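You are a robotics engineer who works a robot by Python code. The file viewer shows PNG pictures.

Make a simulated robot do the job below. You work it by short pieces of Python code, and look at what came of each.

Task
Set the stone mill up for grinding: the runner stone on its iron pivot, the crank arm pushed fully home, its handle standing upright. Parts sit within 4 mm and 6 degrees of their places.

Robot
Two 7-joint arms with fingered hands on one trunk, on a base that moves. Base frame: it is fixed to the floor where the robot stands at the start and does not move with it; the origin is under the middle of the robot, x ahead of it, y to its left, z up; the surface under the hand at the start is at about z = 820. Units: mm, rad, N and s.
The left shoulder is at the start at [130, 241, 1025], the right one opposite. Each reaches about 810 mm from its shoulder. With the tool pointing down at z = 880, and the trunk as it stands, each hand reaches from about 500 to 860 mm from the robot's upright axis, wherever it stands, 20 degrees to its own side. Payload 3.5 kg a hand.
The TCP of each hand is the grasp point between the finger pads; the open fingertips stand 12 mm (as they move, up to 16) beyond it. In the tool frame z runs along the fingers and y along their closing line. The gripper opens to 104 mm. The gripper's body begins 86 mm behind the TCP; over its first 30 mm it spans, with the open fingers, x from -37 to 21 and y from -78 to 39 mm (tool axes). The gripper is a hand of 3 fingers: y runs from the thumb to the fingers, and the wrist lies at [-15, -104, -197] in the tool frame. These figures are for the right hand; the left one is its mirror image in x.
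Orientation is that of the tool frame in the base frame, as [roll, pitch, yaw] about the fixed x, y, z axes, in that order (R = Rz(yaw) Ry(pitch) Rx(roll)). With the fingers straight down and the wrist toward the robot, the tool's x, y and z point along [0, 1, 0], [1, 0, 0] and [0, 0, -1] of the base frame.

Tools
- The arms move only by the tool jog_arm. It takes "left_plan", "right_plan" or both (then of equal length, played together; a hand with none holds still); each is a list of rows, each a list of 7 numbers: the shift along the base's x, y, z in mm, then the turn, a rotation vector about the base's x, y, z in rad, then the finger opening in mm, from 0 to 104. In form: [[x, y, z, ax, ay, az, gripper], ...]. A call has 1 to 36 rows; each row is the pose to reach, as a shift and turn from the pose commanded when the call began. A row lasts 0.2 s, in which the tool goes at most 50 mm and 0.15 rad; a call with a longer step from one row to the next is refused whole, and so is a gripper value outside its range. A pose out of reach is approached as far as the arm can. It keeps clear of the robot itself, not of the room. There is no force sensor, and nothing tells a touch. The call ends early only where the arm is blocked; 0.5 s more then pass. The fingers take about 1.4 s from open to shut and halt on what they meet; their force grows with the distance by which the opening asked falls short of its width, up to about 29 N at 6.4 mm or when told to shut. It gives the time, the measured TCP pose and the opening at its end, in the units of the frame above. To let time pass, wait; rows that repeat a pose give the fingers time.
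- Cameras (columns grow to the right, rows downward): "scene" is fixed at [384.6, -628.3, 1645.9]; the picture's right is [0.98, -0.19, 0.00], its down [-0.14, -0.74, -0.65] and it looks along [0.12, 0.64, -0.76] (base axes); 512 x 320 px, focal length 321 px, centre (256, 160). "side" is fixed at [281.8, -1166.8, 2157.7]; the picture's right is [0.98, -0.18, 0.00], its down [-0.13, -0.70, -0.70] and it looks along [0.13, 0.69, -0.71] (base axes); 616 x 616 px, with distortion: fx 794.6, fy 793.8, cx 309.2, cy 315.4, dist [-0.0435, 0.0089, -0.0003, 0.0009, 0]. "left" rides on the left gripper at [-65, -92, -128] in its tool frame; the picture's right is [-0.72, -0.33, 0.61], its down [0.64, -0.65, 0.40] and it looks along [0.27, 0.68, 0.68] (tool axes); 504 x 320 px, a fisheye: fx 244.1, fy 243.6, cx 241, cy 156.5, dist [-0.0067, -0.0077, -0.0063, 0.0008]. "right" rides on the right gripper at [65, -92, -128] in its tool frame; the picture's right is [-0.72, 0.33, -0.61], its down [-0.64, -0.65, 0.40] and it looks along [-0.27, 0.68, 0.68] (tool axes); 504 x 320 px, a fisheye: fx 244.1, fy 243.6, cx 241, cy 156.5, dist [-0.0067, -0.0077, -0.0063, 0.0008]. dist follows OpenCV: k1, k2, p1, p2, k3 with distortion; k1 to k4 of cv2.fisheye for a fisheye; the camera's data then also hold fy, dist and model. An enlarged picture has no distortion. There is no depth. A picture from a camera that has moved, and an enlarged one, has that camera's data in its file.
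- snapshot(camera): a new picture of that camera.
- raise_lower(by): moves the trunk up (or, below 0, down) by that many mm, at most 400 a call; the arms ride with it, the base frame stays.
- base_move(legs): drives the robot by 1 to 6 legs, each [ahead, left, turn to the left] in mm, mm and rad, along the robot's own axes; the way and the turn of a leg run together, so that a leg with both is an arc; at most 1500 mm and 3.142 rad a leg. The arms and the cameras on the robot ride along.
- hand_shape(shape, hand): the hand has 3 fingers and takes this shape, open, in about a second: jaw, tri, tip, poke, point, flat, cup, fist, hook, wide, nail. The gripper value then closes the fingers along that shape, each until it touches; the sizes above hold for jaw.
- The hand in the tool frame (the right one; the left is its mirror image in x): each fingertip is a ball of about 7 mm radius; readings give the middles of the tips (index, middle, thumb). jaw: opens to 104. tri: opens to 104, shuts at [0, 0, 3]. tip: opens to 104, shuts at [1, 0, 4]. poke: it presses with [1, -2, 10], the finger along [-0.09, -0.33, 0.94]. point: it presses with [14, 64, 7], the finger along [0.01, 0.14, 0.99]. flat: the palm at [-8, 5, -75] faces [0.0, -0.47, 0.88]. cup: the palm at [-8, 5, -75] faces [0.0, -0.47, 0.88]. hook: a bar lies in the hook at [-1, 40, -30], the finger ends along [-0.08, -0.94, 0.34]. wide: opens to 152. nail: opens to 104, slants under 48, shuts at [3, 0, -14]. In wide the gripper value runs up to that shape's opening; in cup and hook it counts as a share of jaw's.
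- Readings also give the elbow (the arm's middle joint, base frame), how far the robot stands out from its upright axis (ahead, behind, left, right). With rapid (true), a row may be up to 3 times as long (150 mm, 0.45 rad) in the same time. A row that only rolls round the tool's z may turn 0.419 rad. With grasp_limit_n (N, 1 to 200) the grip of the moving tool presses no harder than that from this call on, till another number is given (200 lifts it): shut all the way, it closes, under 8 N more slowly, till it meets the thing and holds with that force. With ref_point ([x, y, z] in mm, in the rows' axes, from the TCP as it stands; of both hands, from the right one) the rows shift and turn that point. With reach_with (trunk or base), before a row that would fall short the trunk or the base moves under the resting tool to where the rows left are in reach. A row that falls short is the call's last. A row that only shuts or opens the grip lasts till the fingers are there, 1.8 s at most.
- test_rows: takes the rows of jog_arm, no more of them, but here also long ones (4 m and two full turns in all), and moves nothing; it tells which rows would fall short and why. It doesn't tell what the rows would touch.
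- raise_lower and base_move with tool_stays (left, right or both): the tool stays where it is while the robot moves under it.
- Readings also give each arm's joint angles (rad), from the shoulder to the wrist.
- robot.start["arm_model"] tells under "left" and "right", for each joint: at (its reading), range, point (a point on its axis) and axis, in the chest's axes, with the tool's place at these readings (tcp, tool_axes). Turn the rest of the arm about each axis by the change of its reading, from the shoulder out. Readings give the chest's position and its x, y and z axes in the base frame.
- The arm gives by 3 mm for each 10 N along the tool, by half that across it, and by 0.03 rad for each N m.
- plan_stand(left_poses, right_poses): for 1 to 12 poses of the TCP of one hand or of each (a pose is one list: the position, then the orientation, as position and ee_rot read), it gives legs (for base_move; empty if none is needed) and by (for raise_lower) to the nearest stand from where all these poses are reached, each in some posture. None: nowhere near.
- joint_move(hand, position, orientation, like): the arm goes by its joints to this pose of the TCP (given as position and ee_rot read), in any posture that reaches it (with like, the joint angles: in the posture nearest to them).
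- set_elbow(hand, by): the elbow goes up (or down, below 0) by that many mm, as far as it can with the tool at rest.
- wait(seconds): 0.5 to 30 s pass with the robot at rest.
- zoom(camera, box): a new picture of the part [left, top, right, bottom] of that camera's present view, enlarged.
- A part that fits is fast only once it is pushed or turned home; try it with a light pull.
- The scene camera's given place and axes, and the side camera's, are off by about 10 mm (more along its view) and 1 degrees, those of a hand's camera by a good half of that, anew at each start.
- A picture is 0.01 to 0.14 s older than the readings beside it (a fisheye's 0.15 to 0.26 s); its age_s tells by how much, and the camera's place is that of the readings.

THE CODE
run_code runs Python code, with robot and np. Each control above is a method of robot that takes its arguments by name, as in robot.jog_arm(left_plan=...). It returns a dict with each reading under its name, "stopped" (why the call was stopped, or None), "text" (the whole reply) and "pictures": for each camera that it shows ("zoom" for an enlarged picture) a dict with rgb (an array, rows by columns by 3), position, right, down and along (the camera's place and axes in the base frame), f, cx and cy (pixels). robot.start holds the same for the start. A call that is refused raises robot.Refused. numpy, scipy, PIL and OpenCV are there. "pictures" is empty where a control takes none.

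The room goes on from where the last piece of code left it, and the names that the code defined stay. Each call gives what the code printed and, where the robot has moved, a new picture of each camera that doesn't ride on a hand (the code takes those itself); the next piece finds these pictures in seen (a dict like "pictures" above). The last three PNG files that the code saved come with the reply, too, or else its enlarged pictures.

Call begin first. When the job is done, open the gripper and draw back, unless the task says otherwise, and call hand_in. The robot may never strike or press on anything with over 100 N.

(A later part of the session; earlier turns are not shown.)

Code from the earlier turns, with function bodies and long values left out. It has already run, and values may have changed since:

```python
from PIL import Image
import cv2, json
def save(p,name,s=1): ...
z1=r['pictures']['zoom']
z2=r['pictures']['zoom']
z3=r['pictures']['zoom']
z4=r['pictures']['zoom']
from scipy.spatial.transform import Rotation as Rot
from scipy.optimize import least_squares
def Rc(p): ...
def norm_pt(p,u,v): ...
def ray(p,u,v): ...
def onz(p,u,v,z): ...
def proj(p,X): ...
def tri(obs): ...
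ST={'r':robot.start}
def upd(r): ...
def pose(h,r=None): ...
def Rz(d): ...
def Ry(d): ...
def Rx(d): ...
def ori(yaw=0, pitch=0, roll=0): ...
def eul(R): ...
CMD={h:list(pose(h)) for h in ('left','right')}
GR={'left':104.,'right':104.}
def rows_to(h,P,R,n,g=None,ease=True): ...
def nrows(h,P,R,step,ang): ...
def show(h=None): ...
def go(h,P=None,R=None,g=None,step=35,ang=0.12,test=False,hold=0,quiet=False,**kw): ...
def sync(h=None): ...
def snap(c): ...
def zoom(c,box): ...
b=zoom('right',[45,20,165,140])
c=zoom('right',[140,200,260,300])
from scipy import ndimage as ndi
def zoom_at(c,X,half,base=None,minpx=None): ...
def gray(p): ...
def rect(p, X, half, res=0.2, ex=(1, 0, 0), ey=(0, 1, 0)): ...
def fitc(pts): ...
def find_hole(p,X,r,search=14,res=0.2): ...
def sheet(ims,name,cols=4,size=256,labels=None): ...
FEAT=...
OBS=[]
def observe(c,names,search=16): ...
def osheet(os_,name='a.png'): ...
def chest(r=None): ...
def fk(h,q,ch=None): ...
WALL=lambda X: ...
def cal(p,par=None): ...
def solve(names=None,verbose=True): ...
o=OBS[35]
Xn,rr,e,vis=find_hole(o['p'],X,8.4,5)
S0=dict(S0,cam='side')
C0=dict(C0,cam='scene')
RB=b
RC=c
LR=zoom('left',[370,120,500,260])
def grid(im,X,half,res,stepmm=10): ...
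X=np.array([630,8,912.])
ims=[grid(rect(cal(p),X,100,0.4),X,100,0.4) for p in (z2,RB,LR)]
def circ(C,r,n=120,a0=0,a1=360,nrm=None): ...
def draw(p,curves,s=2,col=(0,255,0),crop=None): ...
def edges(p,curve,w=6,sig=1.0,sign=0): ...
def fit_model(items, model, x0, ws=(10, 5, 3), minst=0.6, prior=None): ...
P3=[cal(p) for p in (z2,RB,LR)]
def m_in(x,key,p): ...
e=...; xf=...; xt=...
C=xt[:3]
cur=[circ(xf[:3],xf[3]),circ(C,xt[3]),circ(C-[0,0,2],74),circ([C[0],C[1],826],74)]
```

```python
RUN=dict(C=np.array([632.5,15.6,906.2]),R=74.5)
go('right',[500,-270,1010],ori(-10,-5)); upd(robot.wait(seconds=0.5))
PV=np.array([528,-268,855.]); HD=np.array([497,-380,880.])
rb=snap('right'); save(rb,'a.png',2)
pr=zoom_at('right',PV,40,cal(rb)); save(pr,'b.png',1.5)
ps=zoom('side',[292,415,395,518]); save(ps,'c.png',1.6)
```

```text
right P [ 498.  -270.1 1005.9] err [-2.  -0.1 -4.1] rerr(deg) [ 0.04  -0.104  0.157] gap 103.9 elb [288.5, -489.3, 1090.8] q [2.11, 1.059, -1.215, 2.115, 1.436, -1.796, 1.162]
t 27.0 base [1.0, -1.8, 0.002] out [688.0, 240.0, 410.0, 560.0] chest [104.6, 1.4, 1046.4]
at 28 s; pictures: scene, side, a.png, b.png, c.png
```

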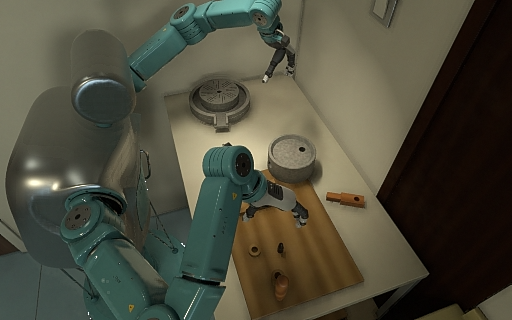

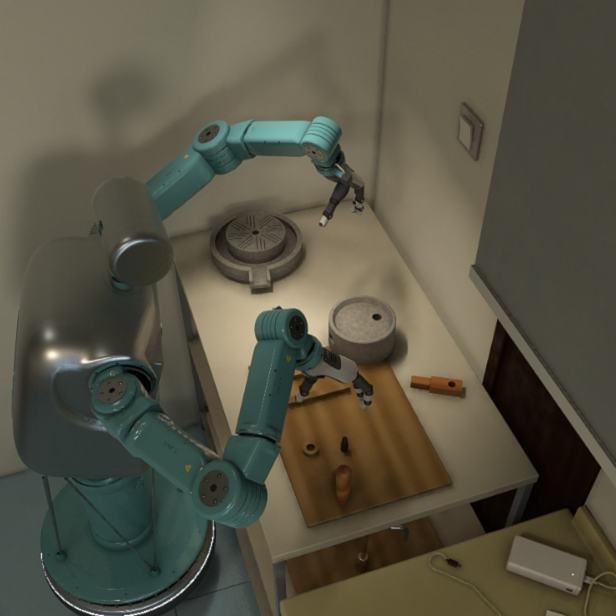

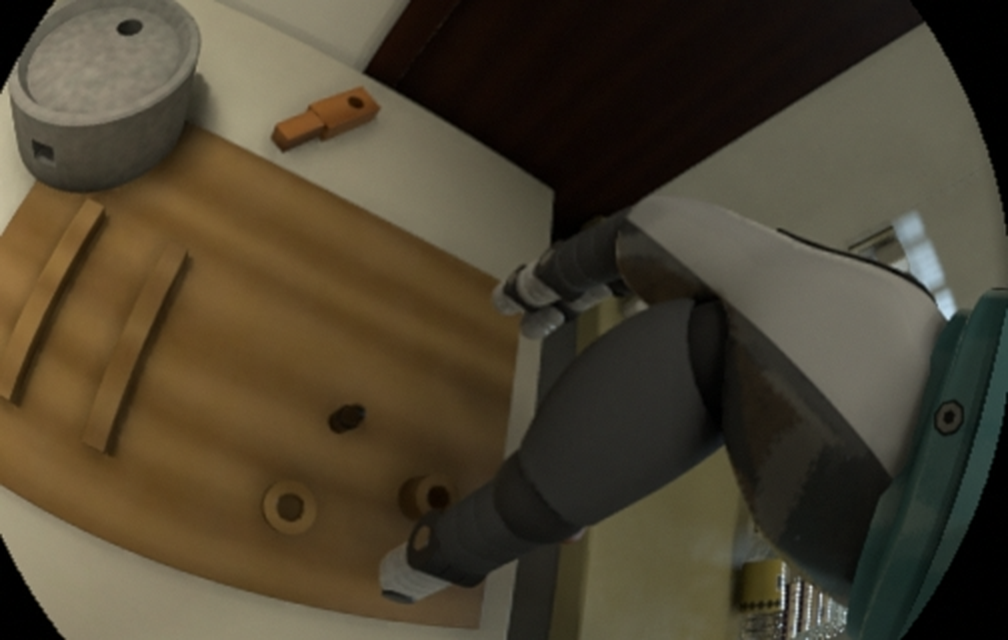

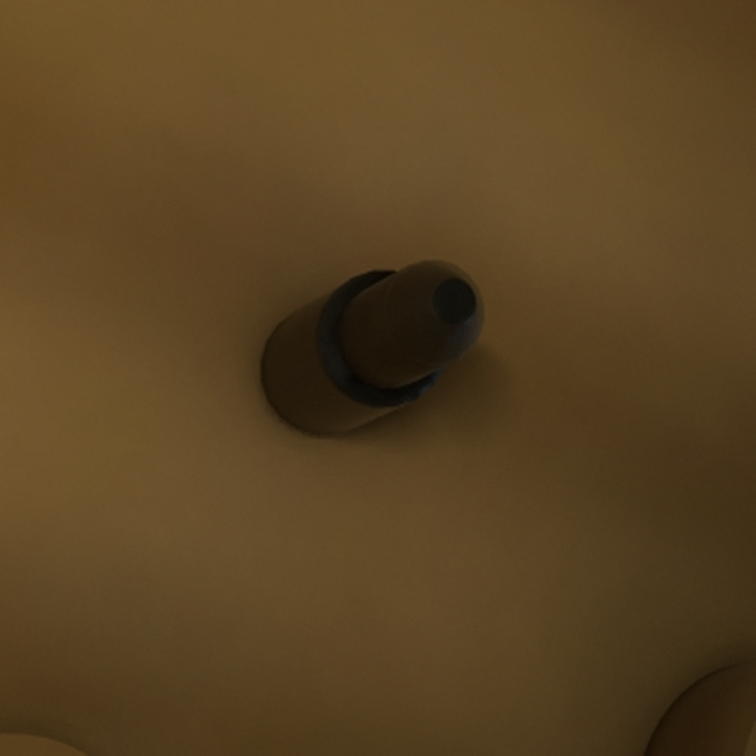

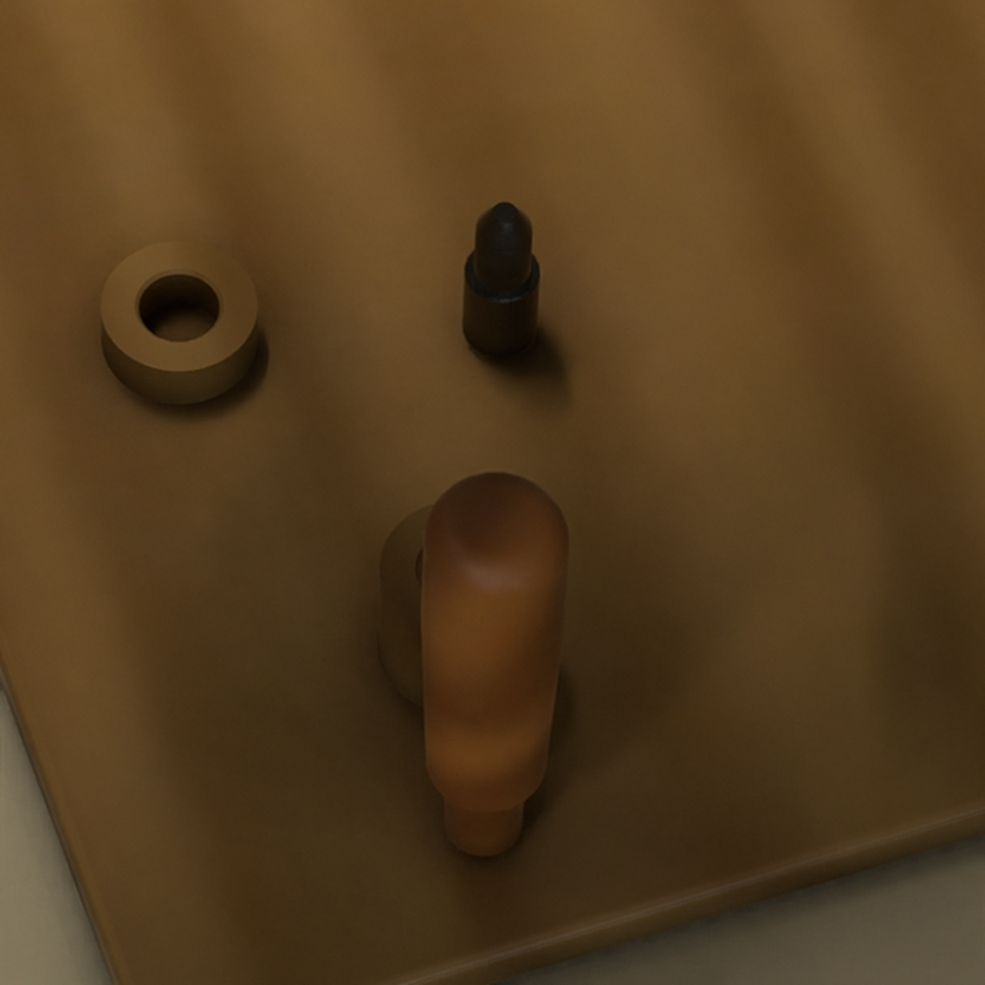

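```python
RC['cam']='right'
psc=zoom('scene',[240,225,325,305])
T,e=tri([(cal(pr),454/1.5,300/1.5),(cal(RC),571/2,295/2),(cal(ps),505/1.6,209/1.6)]); print(T,e)
def sil(p,A,axis,r,z0,z1,side,n=20):
    # silhouette line of a cylinder with axis through A
    axis=np.array(axis,float); v=np.array(p['position'])-A; v=v-axis*(v@axis); d=np.linalg.norm(v); v/=d; w=np.cross(axis,v)
    c=r/d; off=r*(c*v+side*np.sqrt(1-c*c)*w)
    return A+off+np.linspace(z0,z1,n)[:,None]*axis
def pivot_curves(p,T,ax=(0,0,1)):
    ax=np.array(ax,float); nr=np.cross([0,0,1],ax)
    return [circ(T,2.2,nrm=nr),circ(T-ax*PVH[0],7.9,nrm=nr),circ(T-ax*PVH[1],7.9,nrm=nr),sil(p,T,ax,5.8,-PVH[0],-7,1),sil(p,T,ax,5.8,-PVH[0],-7,-1)]
PVH=[24,46]
def bright(p,gain=2.2):
    q=dict(p); q['rgb']=np.clip(255*(np.asarray(p['rgb'])/255.)**0.7*gain/1.5,0,255).astype(np.uint8); return q
def crop(im,p,X,s,h):
    u,v=(proj(p,X)*s).astype(int); im=np.pad(im,((h,h),(h,h),(0,0))); return im[v:v+2*h,u:u+2*h]
ims=[]
for p,s in ((pr,2),(RC,3),(ps,4),(psc,5)):
    q=bright(cal(p)); ims.append(crop(draw(q,pivot_curves(q,T),s),q,T-[0,0,23],s,250))
sheet(ims,'a.png',2,500)
save(psc,'b.png',2)
```

```text
[ 530.02  -266.857  873.405] [1.1, 1.1, 0.3]
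at 28 s; pictures: a.png, b.png
```

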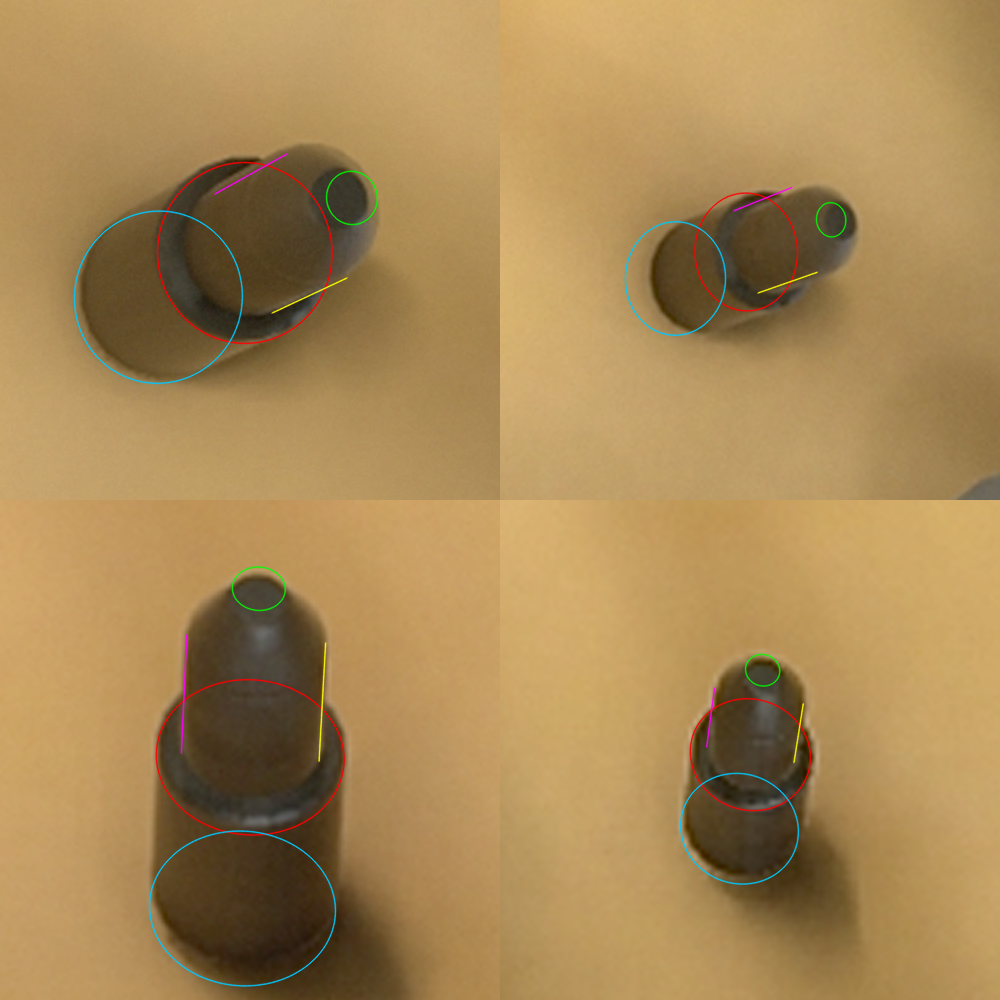

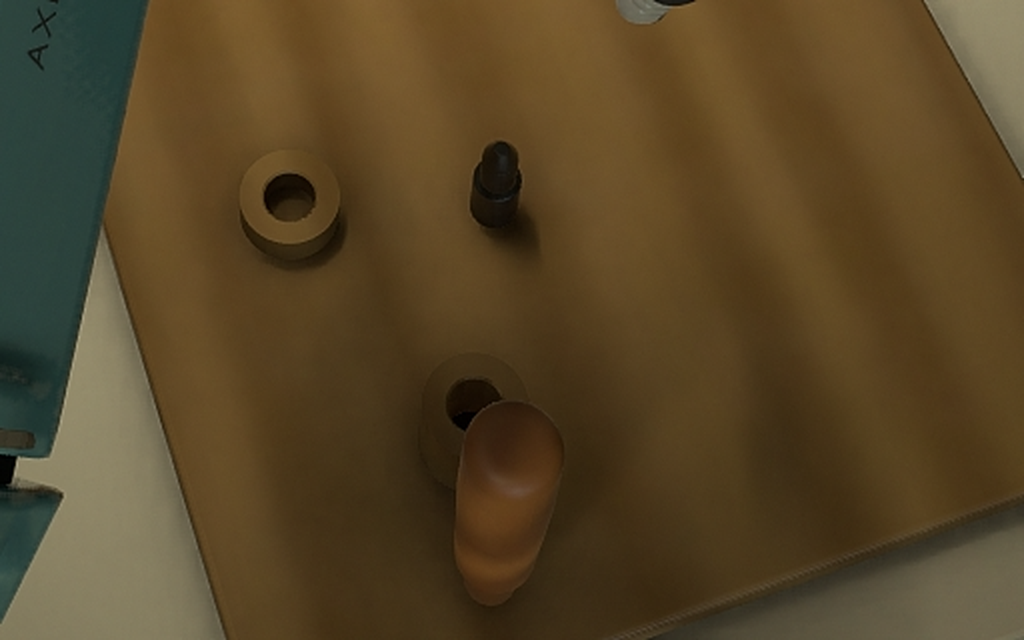

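```python
PIV=T.copy()
def grip(h,g,n=2,**kw):
    r=upd(robot.jog_arm(**{h+'_plan':[[0,0,0,0,0,0,float(g)]]*n},**kw)); GR[h]=g
    print(h,'ask',g,'gap',r[h+'_finger_gap'],'tips',r[h+'_fingertips'],'P',r[h+'_position']); return r
ims=[]
def tipviews(h):
    P,R=pose(h); out=[]
    for c in (h,'side'):
        b_=cal(snap(c)); out.append(bright(zoom_at(c,P-R[:,2]*10,45,b_),1.8)['rgb'])
    return out
for g in (50,30,20,10): grip('right',g)
ims+=tipviews('right')
upd(robot.hand_shape(shape='tri',hand='right'))
for g in (30,20,10): grip('right',g)
ims+=tipviews('right')
sheet(ims,'a.png',2,500)
```

```text
right ask 50 gap 50.6 tips [[5.7, 32.2, 3.7], [-11.4, 32.7, 3.5], [0.2, -33.3, 3.8]] P [499.0, -270.7, 1007.1]
right ask 30 gap 30.0 tips [[5.8, 21.9, 4.0], [-10.9, 22.6, 4.1], [0.1, -23.0, 3.2]] P [499.0, -270.7, 1007.1]
right ask 20 gap 17.5 tips [[5.9, 17.6, 4.3], [-10.9, 17.5, 4.1], [0.2, -17.7, 3.4]] P [499.0, -270.7, 1007.1]
right ask 10 gap 8.3 tips [[6.0, 10.8, 3.6], [-10.4, 12.0, 4.0], [-0.7, -11.0, 3.0]] P [499.0, -270.6, 1007.1]
right ask 30 gap 30.4 tips [[8.1, 20.7, 2.9], [-9.2, 20.9, 4.0], [0.8, -20.9, 2.5]] P [499.0, -270.7, 1007.1]
right ask 20 gap 18.5 tips [[7.8, 16.9, 3.6], [-8.9, 15.7, 3.8], [0.0, -16.9, 3.2]] P [499.0, -270.7, 1007.1]
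right ask 10 gap 8.4 tips [[8.6, 9.9, 4.7], [-8.8, 11.7, 4.0], [-0.1, -12.3, 3.0]] P [499.0, -270.7, 1007.1]
at 38 s; pictures: scene, side, a.png
```

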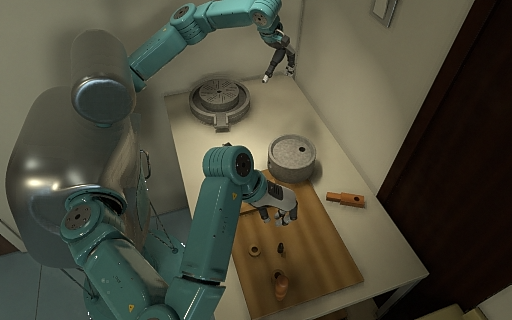

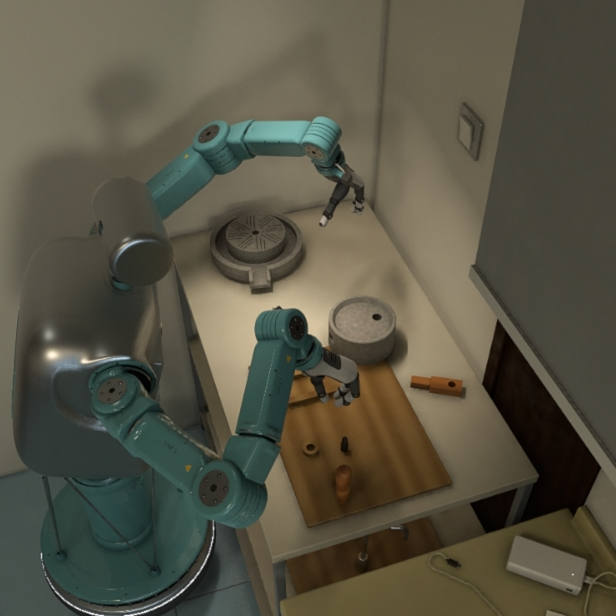

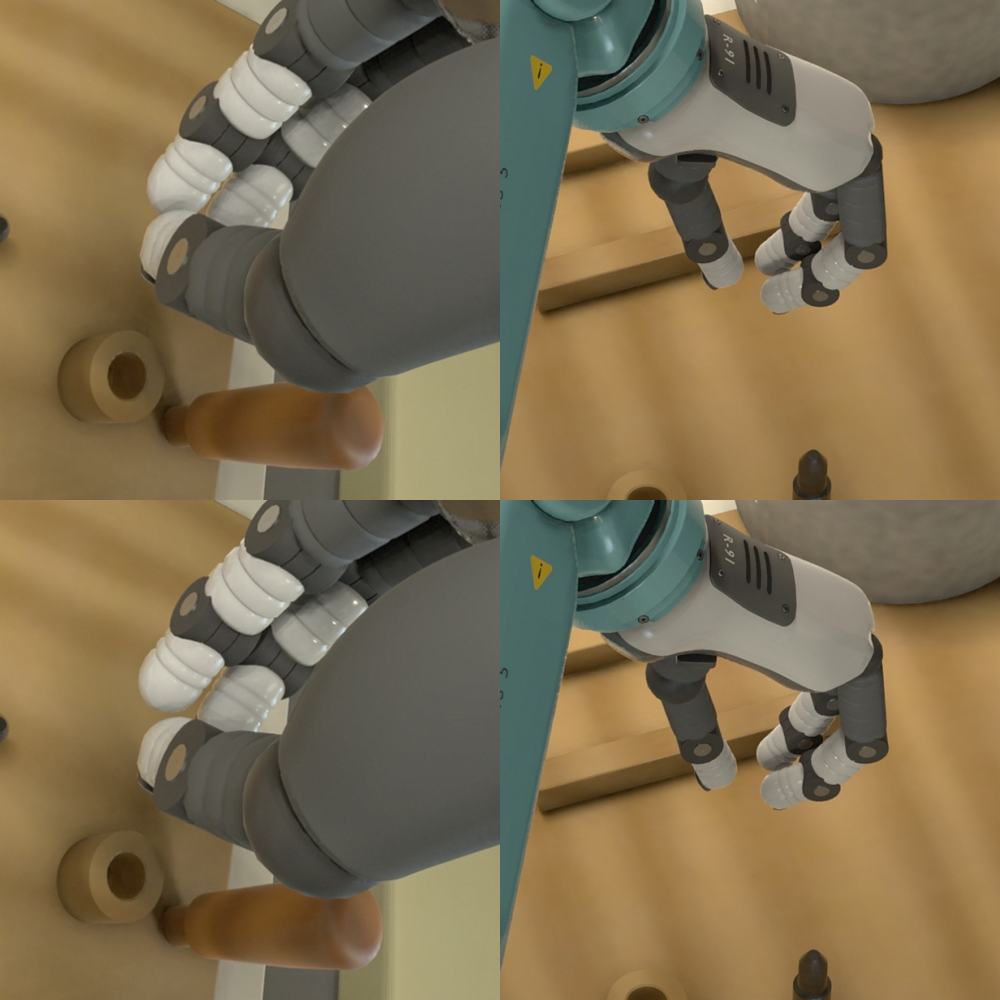

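```python
sc=cal(snap('scene')); sd=cal(snap('side'))
w1=zoom('scene',[150,55,320,160]); w2=zoom('side',[150,170,400,420]); w3=zoom('side',[240,340,560,616])
cur=[np.array([[200,435+0.145*200,820],[780,435+0.145*780,820]]),np.array([[222,465,820],[343,-481,820]]),circ(FEAT['bed'][0],74.5),np.array([[760,540,820],[885,-400,820]])]
Image.fromarray(draw(bright(cal(w1),1.7),cur,2)).save('a.png'); Image.fromarray(draw(bright(cal(w2),1.7),cur,1.6)).save('b.png'); Image.fromarray(draw(bright(cal(w3),1.7),cur,1.6)).save('c.png')
```

```text
at 38 s; pictures: a.png, b.png, c.png
```

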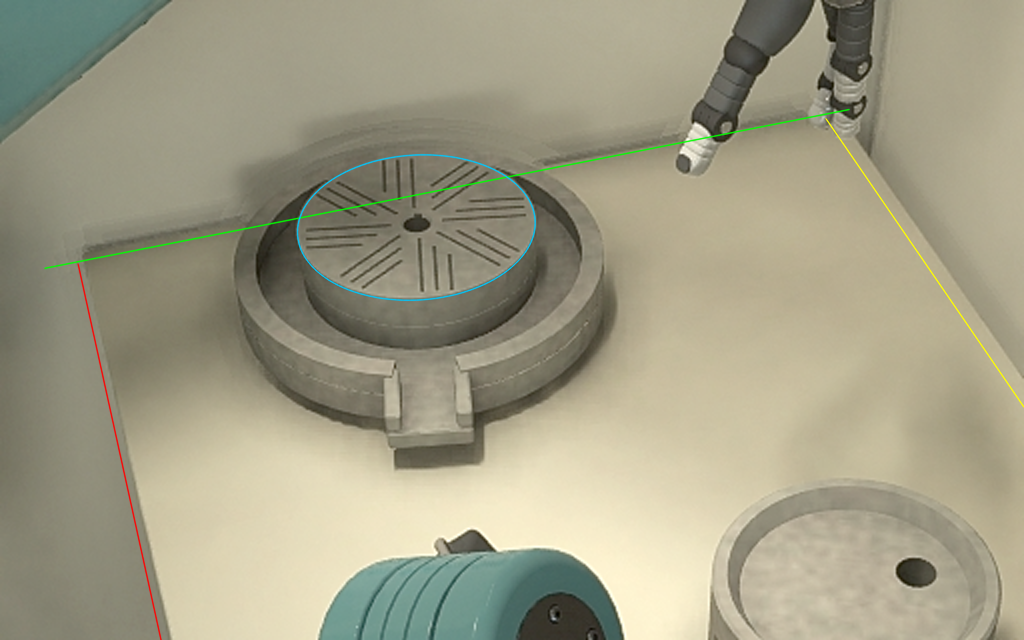

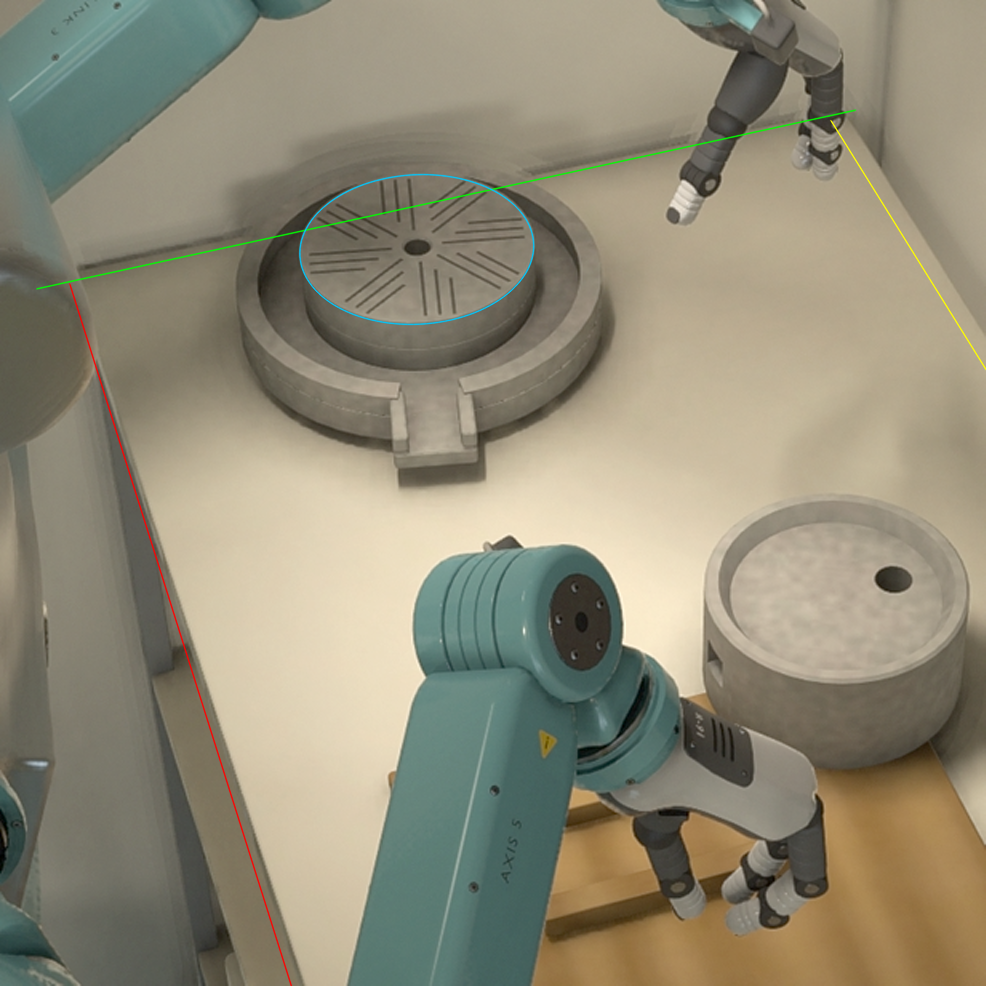

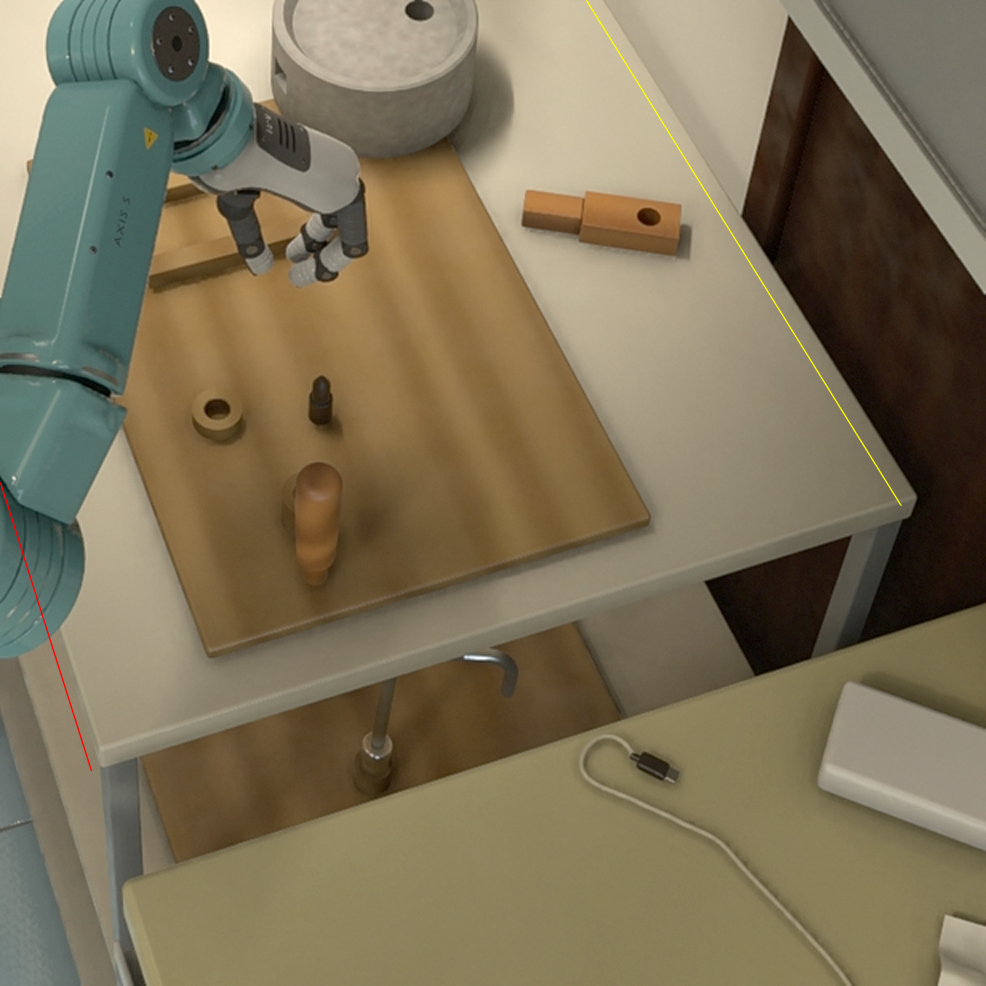

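```python
def settle(t=0.5): return upd(robot.wait(seconds=t))
def err(h,P,R):
    Pm,Rm=pose(h); return np.array(P)-Pm, Rot.from_matrix(R@Rm.T).as_rotvec()
def exact(h,P,R=None,tol=0.7,atol=0.35,n=4,step=35,ang=0.12,first=True,verbose=True,**kw):
    P=np.array(P,float); R=TGT[h][1] if R is None else R
    if first:
        go(h,P+OFF[h],R,step=step,ang=ang,quiet=True,hold=2,**kw)
    for i in range(n):
        dp,dr=err(h,P,R)
        if np.linalg.norm(dp)<tol and np.degrees(np.linalg.norm(dr))<atol: break
        if np.linalg.norm(dp)>9: print('large error',dp); break
        dr=dr if np.degrees(np.linalg.norm(dr))>=atol else dr*0
        go(h,CMD[h][0]+0.8*dp,Rot.from_rotvec(0.7*dr).as_matrix()@CMD[h][1],quiet=True,hold=2)
    TGT[h]=[P,R]; dp,dr=err(h,P,R)
    if verbose: print(h,'at',pose(h)[0],'rest',dp,np.degrees(dr),'cmd-meas',CMD[h][0]-pose(h)[0],'elb',ST['r'][h+'_elbow'],'gap',ST['r'][h+'_finger_gap'])
TGT={h:list(CMD[h]) for h in CMD}; OFF={'left':np.zeros(3),'right':np.zeros(3)}
grip('right',36)
Rg=ori(0,0)
exact('right',[PIV[0]-1.6,PIV[1],PIV[2]+32],Rg)
def tips(h):
    P,R=pose(h); return P+np.array(ST['r'][h+'_fingertips'])@R.T
def balls(p,h,r=7):
    out=[]
    for t in tips(h):
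        v=t-p['position']; v/=np.linalg.norm(v); a=np.cross(v,[0.3,0.2,1]); a/=np.linalg.norm(a); b_=np.cross(v,a); s=np.linspace(0,2*np.pi,40)
        out.append(t+r*(np.cos(s)[:,None]*a+np.sin(s)[:,None]*b_))
    return out
PVH=[22.5,43]
def look(cams,X,half,curves=None,name='a.png',size=500,gain=1.9,cols=None):
    ims=[];ps_=[]
    for c in cams:
        b_=cal(snap(c)); z=cal(zoom_at(c,X,half*(1.0),b_)); ps_.append(z)
        d=np.linalg.norm(X-z['position']); ax=(X-z['position'])@z['along']; hp=half*z['f']/ax*(d/ax)**0.5
        s=size/2/hp; im=draw(bright(z,gain),curves(z) if curves else [],s); ims.append(crop(im,z,X,s,size//2))
    sheet(ims,name,cols or min(len(cams),2),size); return ps_
V=look(['right','side','scene'],PIV+[0,0,5],45,lambda p:pivot_curves(p,PIV)+balls(p,'right'))
```

```text
right ask 36 gap 34.4 tips [[9.3, 23.5, 4.5], [-9.1, 25.0, 3.8], [0.1, -25.7, 2.6]] P [499.0, -270.7, 1007.1]
right at [ 528.9 -266.   905.6] rest [-0.48  -0.857 -0.195] [ 0.172 -0.034  0.16 ] cmd-meas [-0.974 -1.201  0.782] elb [270.0, -504.9, 1047.9] gap 34.4
at 43 s; pictures: scene, side, a.png
```

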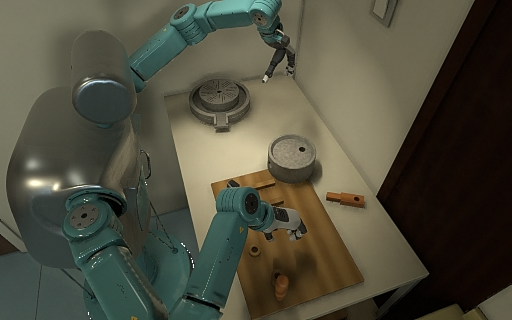

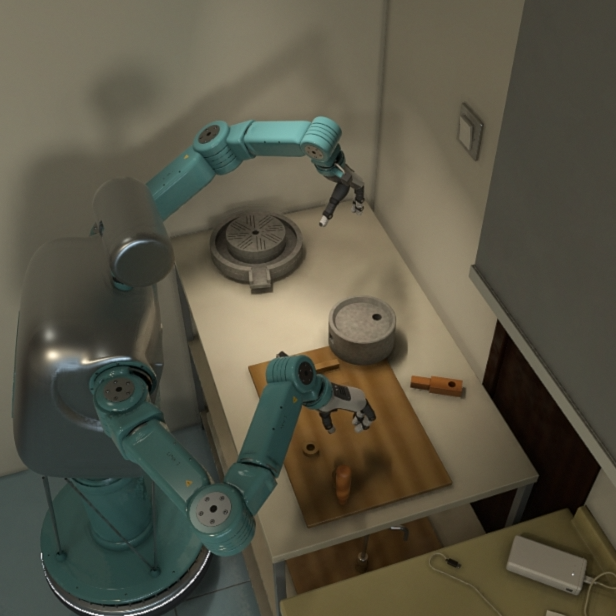

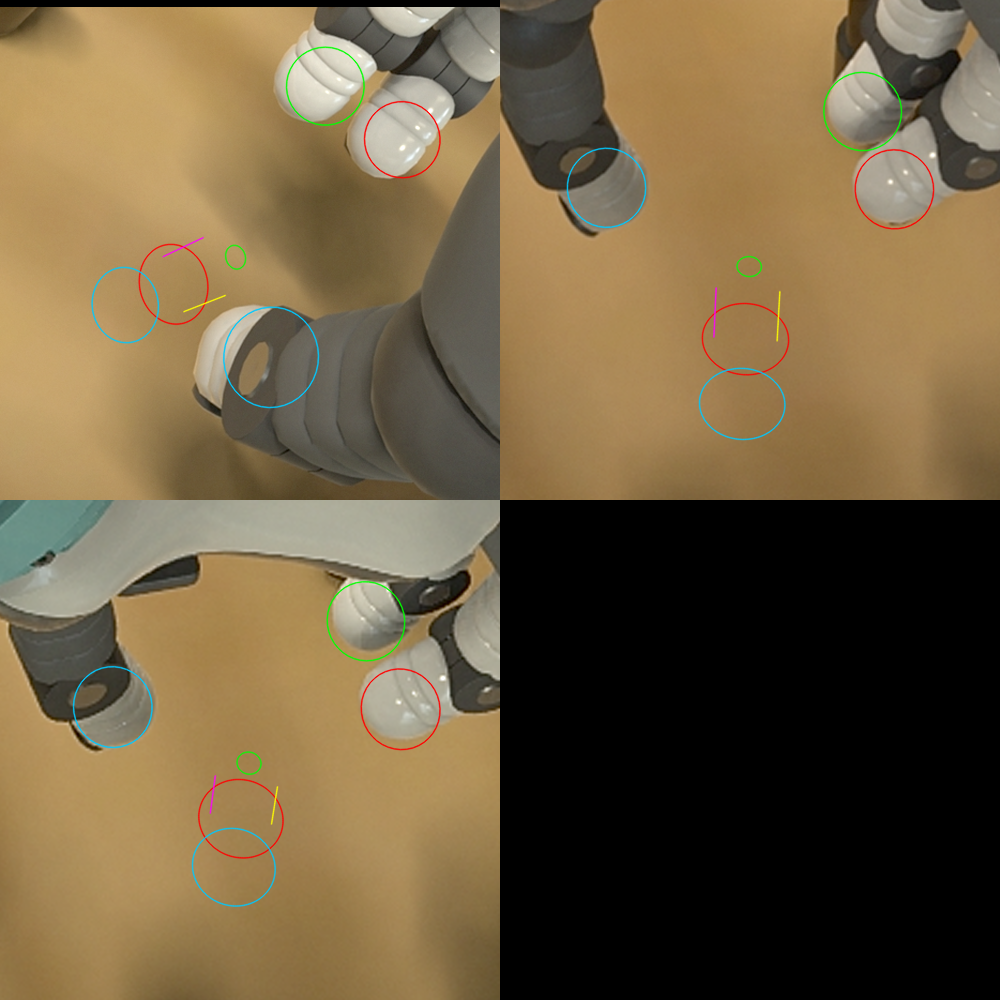

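```python
a=zoom('side',[230,300,500,570]); save(bright(a,1.7),'a.png',1.7)
b_=zoom('scene',[170,130,430,320]); save(bright(b_,1.7),'b.png',2.2)
save(bright(snap('right'),1.7),'c.png',2)
print(ST['r']['text'])
```

```text
time: 43.2
left_position: [620.0, 190.3, 1059.2]
left_ee_rot: [-2.88, 0.003, 2.18]
left_finger_gap: 103.6
left_shape: jaw
left_fingertips: [[-6.5, 59.2, 3.4], [10.4, 59.6, 4.5], [0.2, -59.7, 1.7]]
left_joint angles: [2.351, 0.447, -1.559, 1.206, 1.518, -1.847, 1.309]
left_elbow: [376.0, 344.0, 1172.1]
right_position: [528.9, -266.0, 905.6]
right_ee_rot: [-3.141, 0.003, 1.568]
right_finger_gap: 34.4
right_shape: tri
right_fingertips: [[9.3, 23.5, 4.5], [-9.1, 25.0, 3.8], [0.1, -25.7, 2.6]]
right_joint angles: [1.885, 1.162, -1.344, 2.227, 1.157, -1.442, 1.063]
right_elbow: [270.0, -504.9, 1047.9]
right joints allow a turn about the tool's z of: [2.443, -3.665]
trunk travel left (down, up): [-140.0, 614.0]
robot x, y, heading: [1.0, -1.8, 0.002]
stands out: [688.0, 240.0, 410.0, 573.0]
chest position: [106.0, -0.3, 1043.6]
chest axes: [[0.9563, 0.0, -0.2924], [0.0, 1.0, 0.0], [0.2924, 0.0, 0.9563]]
at 43 s; pictures: a.png, b.png, c.png
```

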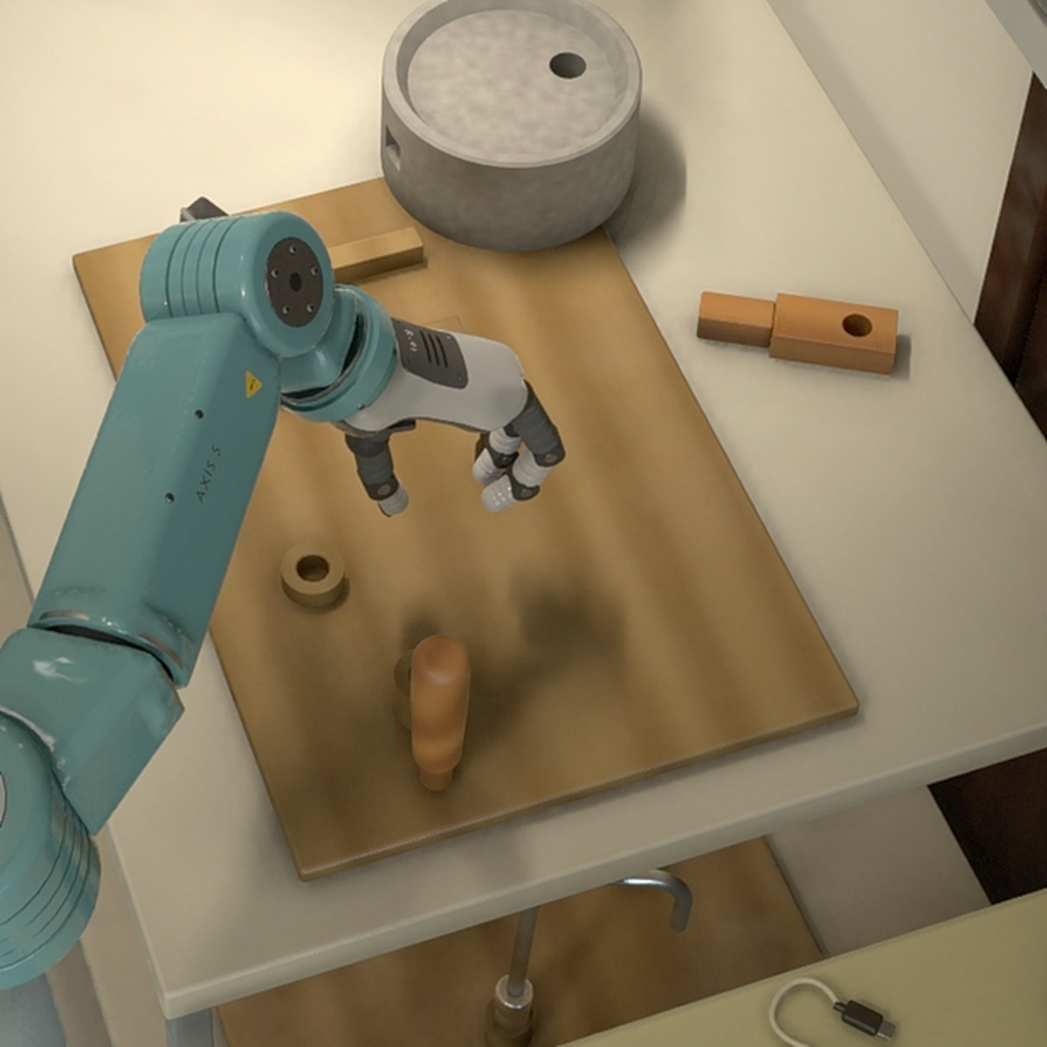

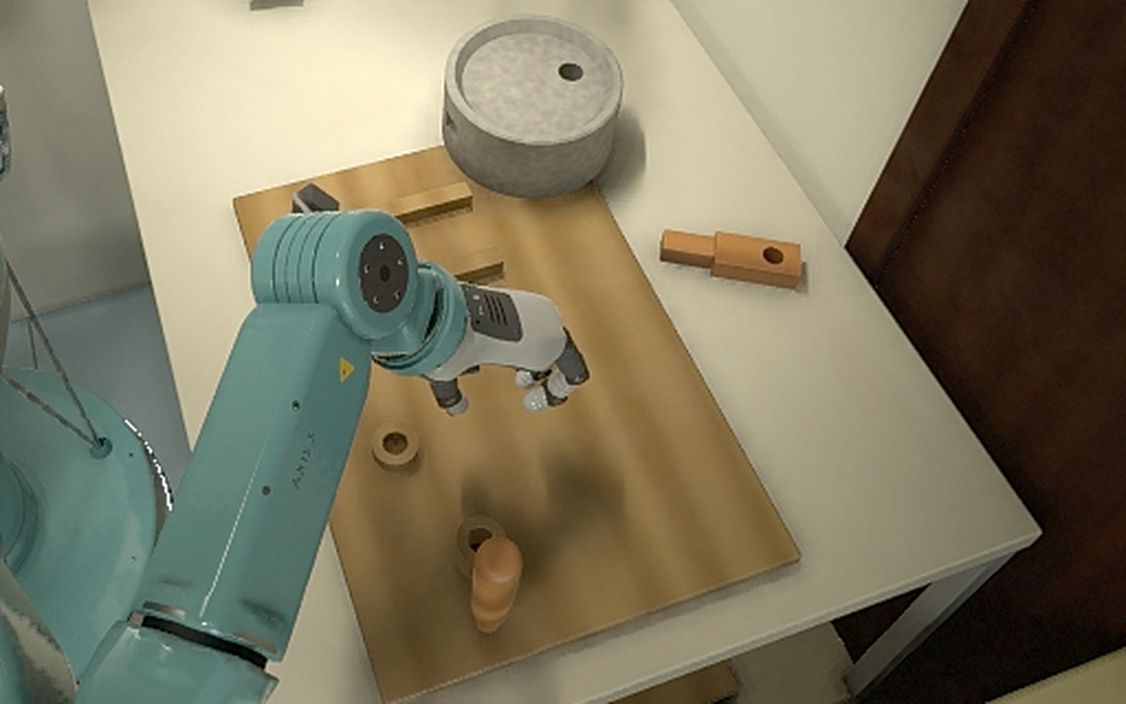

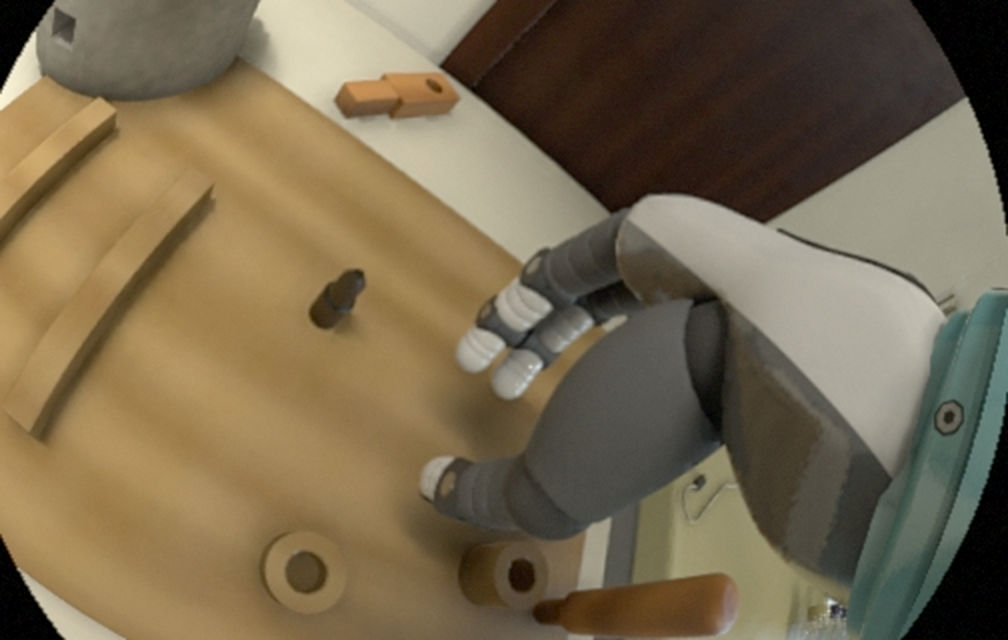

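```python
rb=cal(snap('right')); X=onz(rb,357/2,274/2,873.4); print(X)
p1=cal(zoom_at('right',X-[0,0,20],35,rb))
exact('right',[520,-266,940],Rg,tol=1.5)
V=look(['right','side','scene'],X-[0,0,20],45,lambda p:pivot_curves(p,X))
Image.fromarray(draw(bright(p1),pivot_curves(p1,X),2)).save('b.png')
```

```text
[ 566.883 -203.392  873.4  ]
right at [ 520.8 -266.5  940.9] rest [-0.8  0.5 -0.9] [0.172 0.034 0.16 ] cmd-meas [-0.8  0.5 -0.9] elb [271.1, -507.3, 1057.5] gap 34.4
at 44 s; pictures: scene, side, a.png, b.png
```

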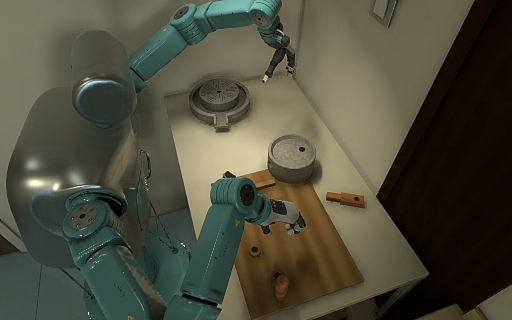

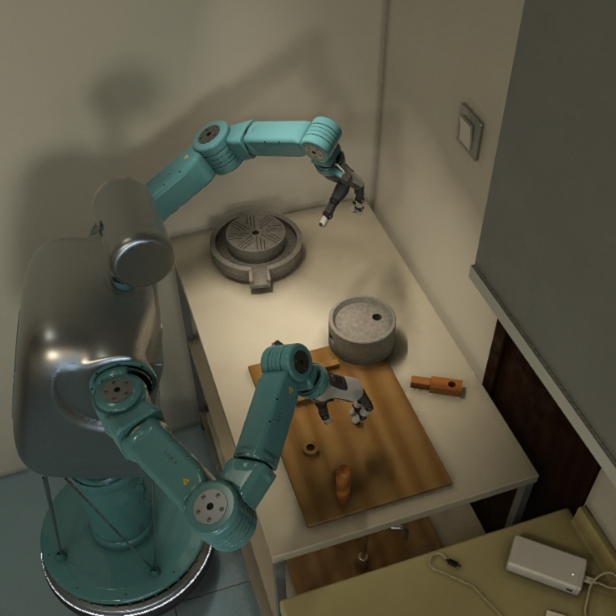

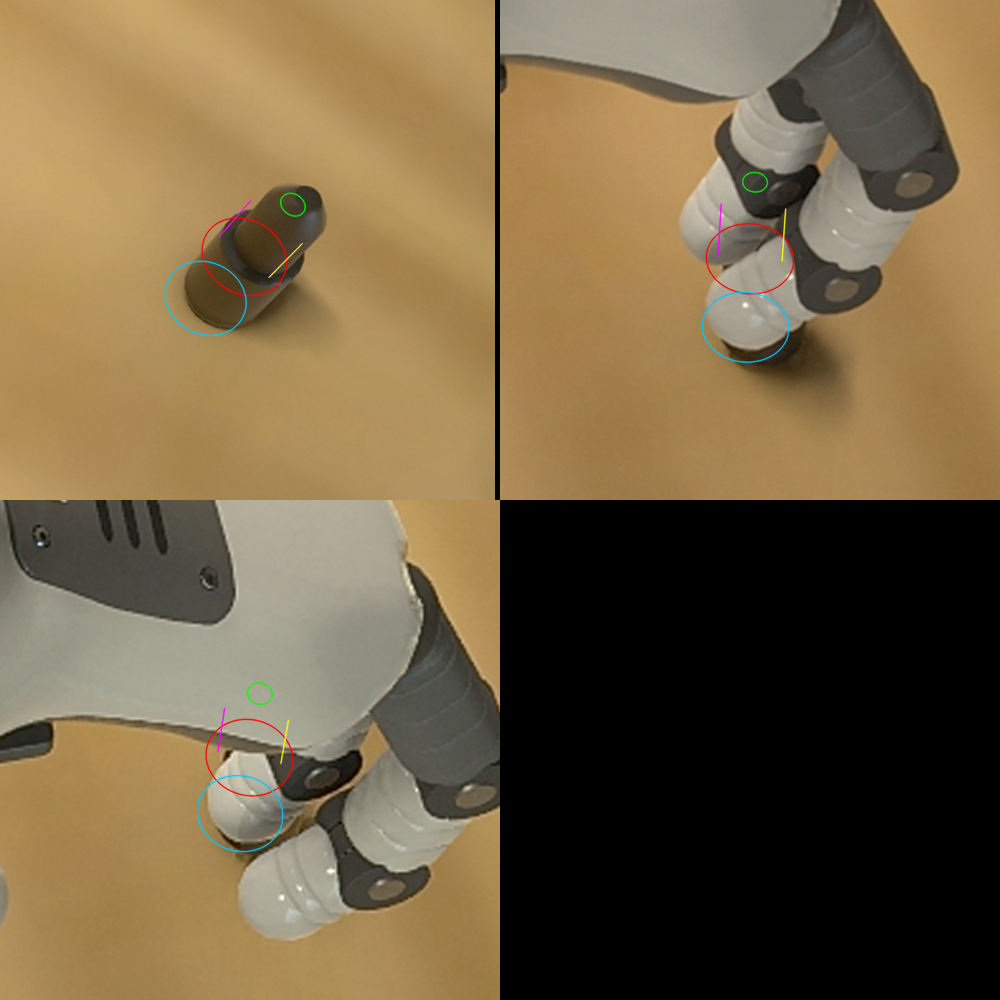

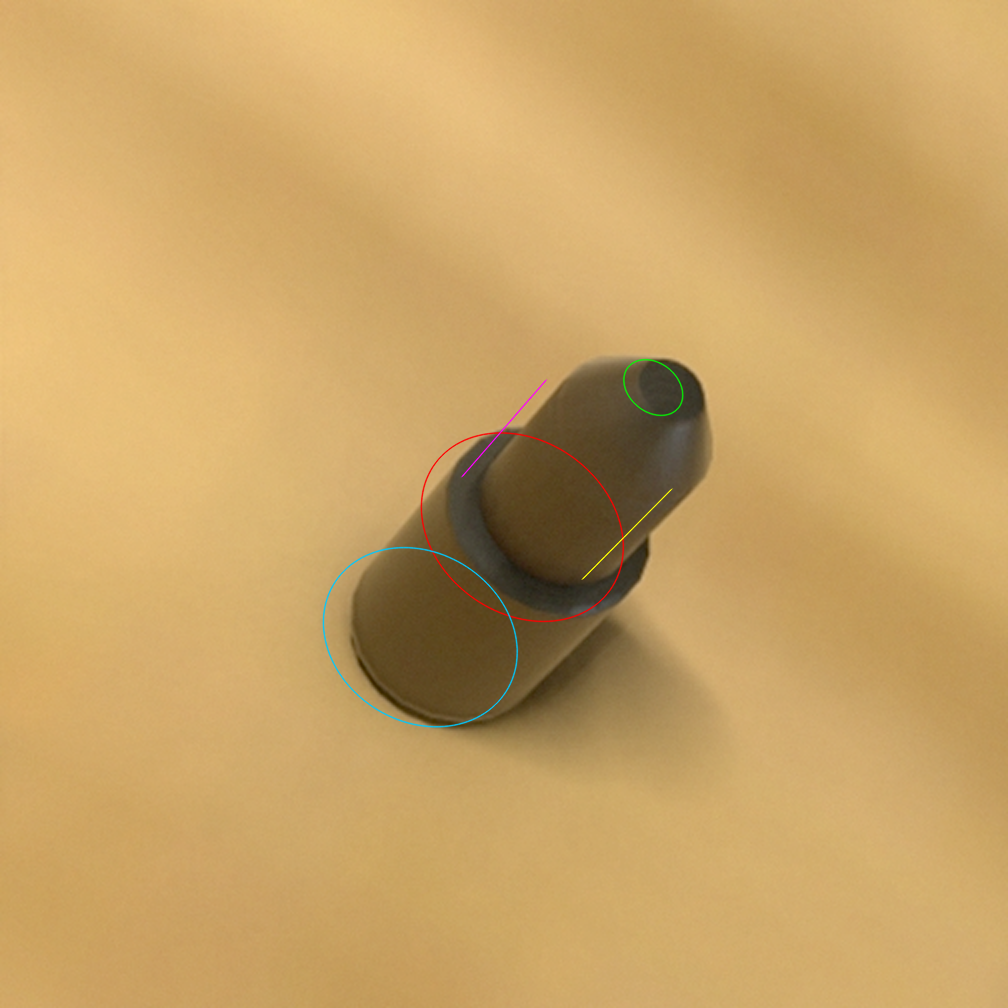

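```python
X=onz(p1,672/2,387/2,873.4); print(X)
exact('right',[X[0]-1.6,X[1],900],Rg)
V=look(['right','side','scene'],X+[0,0,0],45,lambda p:pivot_curves(p,X)+balls(p,'right'))
save(bright(V[0]),'b.png',2)
```

```text
[ 567.981 -204.344  873.4  ]
right at [ 566.6 -204.1  899.6] rest [-0.219 -0.244  0.4  ] [0.172 0.034 0.16 ] cmd-meas [-2.555 -0.599  0.56 ] elb [328.7, -462.6, 1050.0] gap 34.4
at 46 s; pictures: scene, side, a.png, b.png
```

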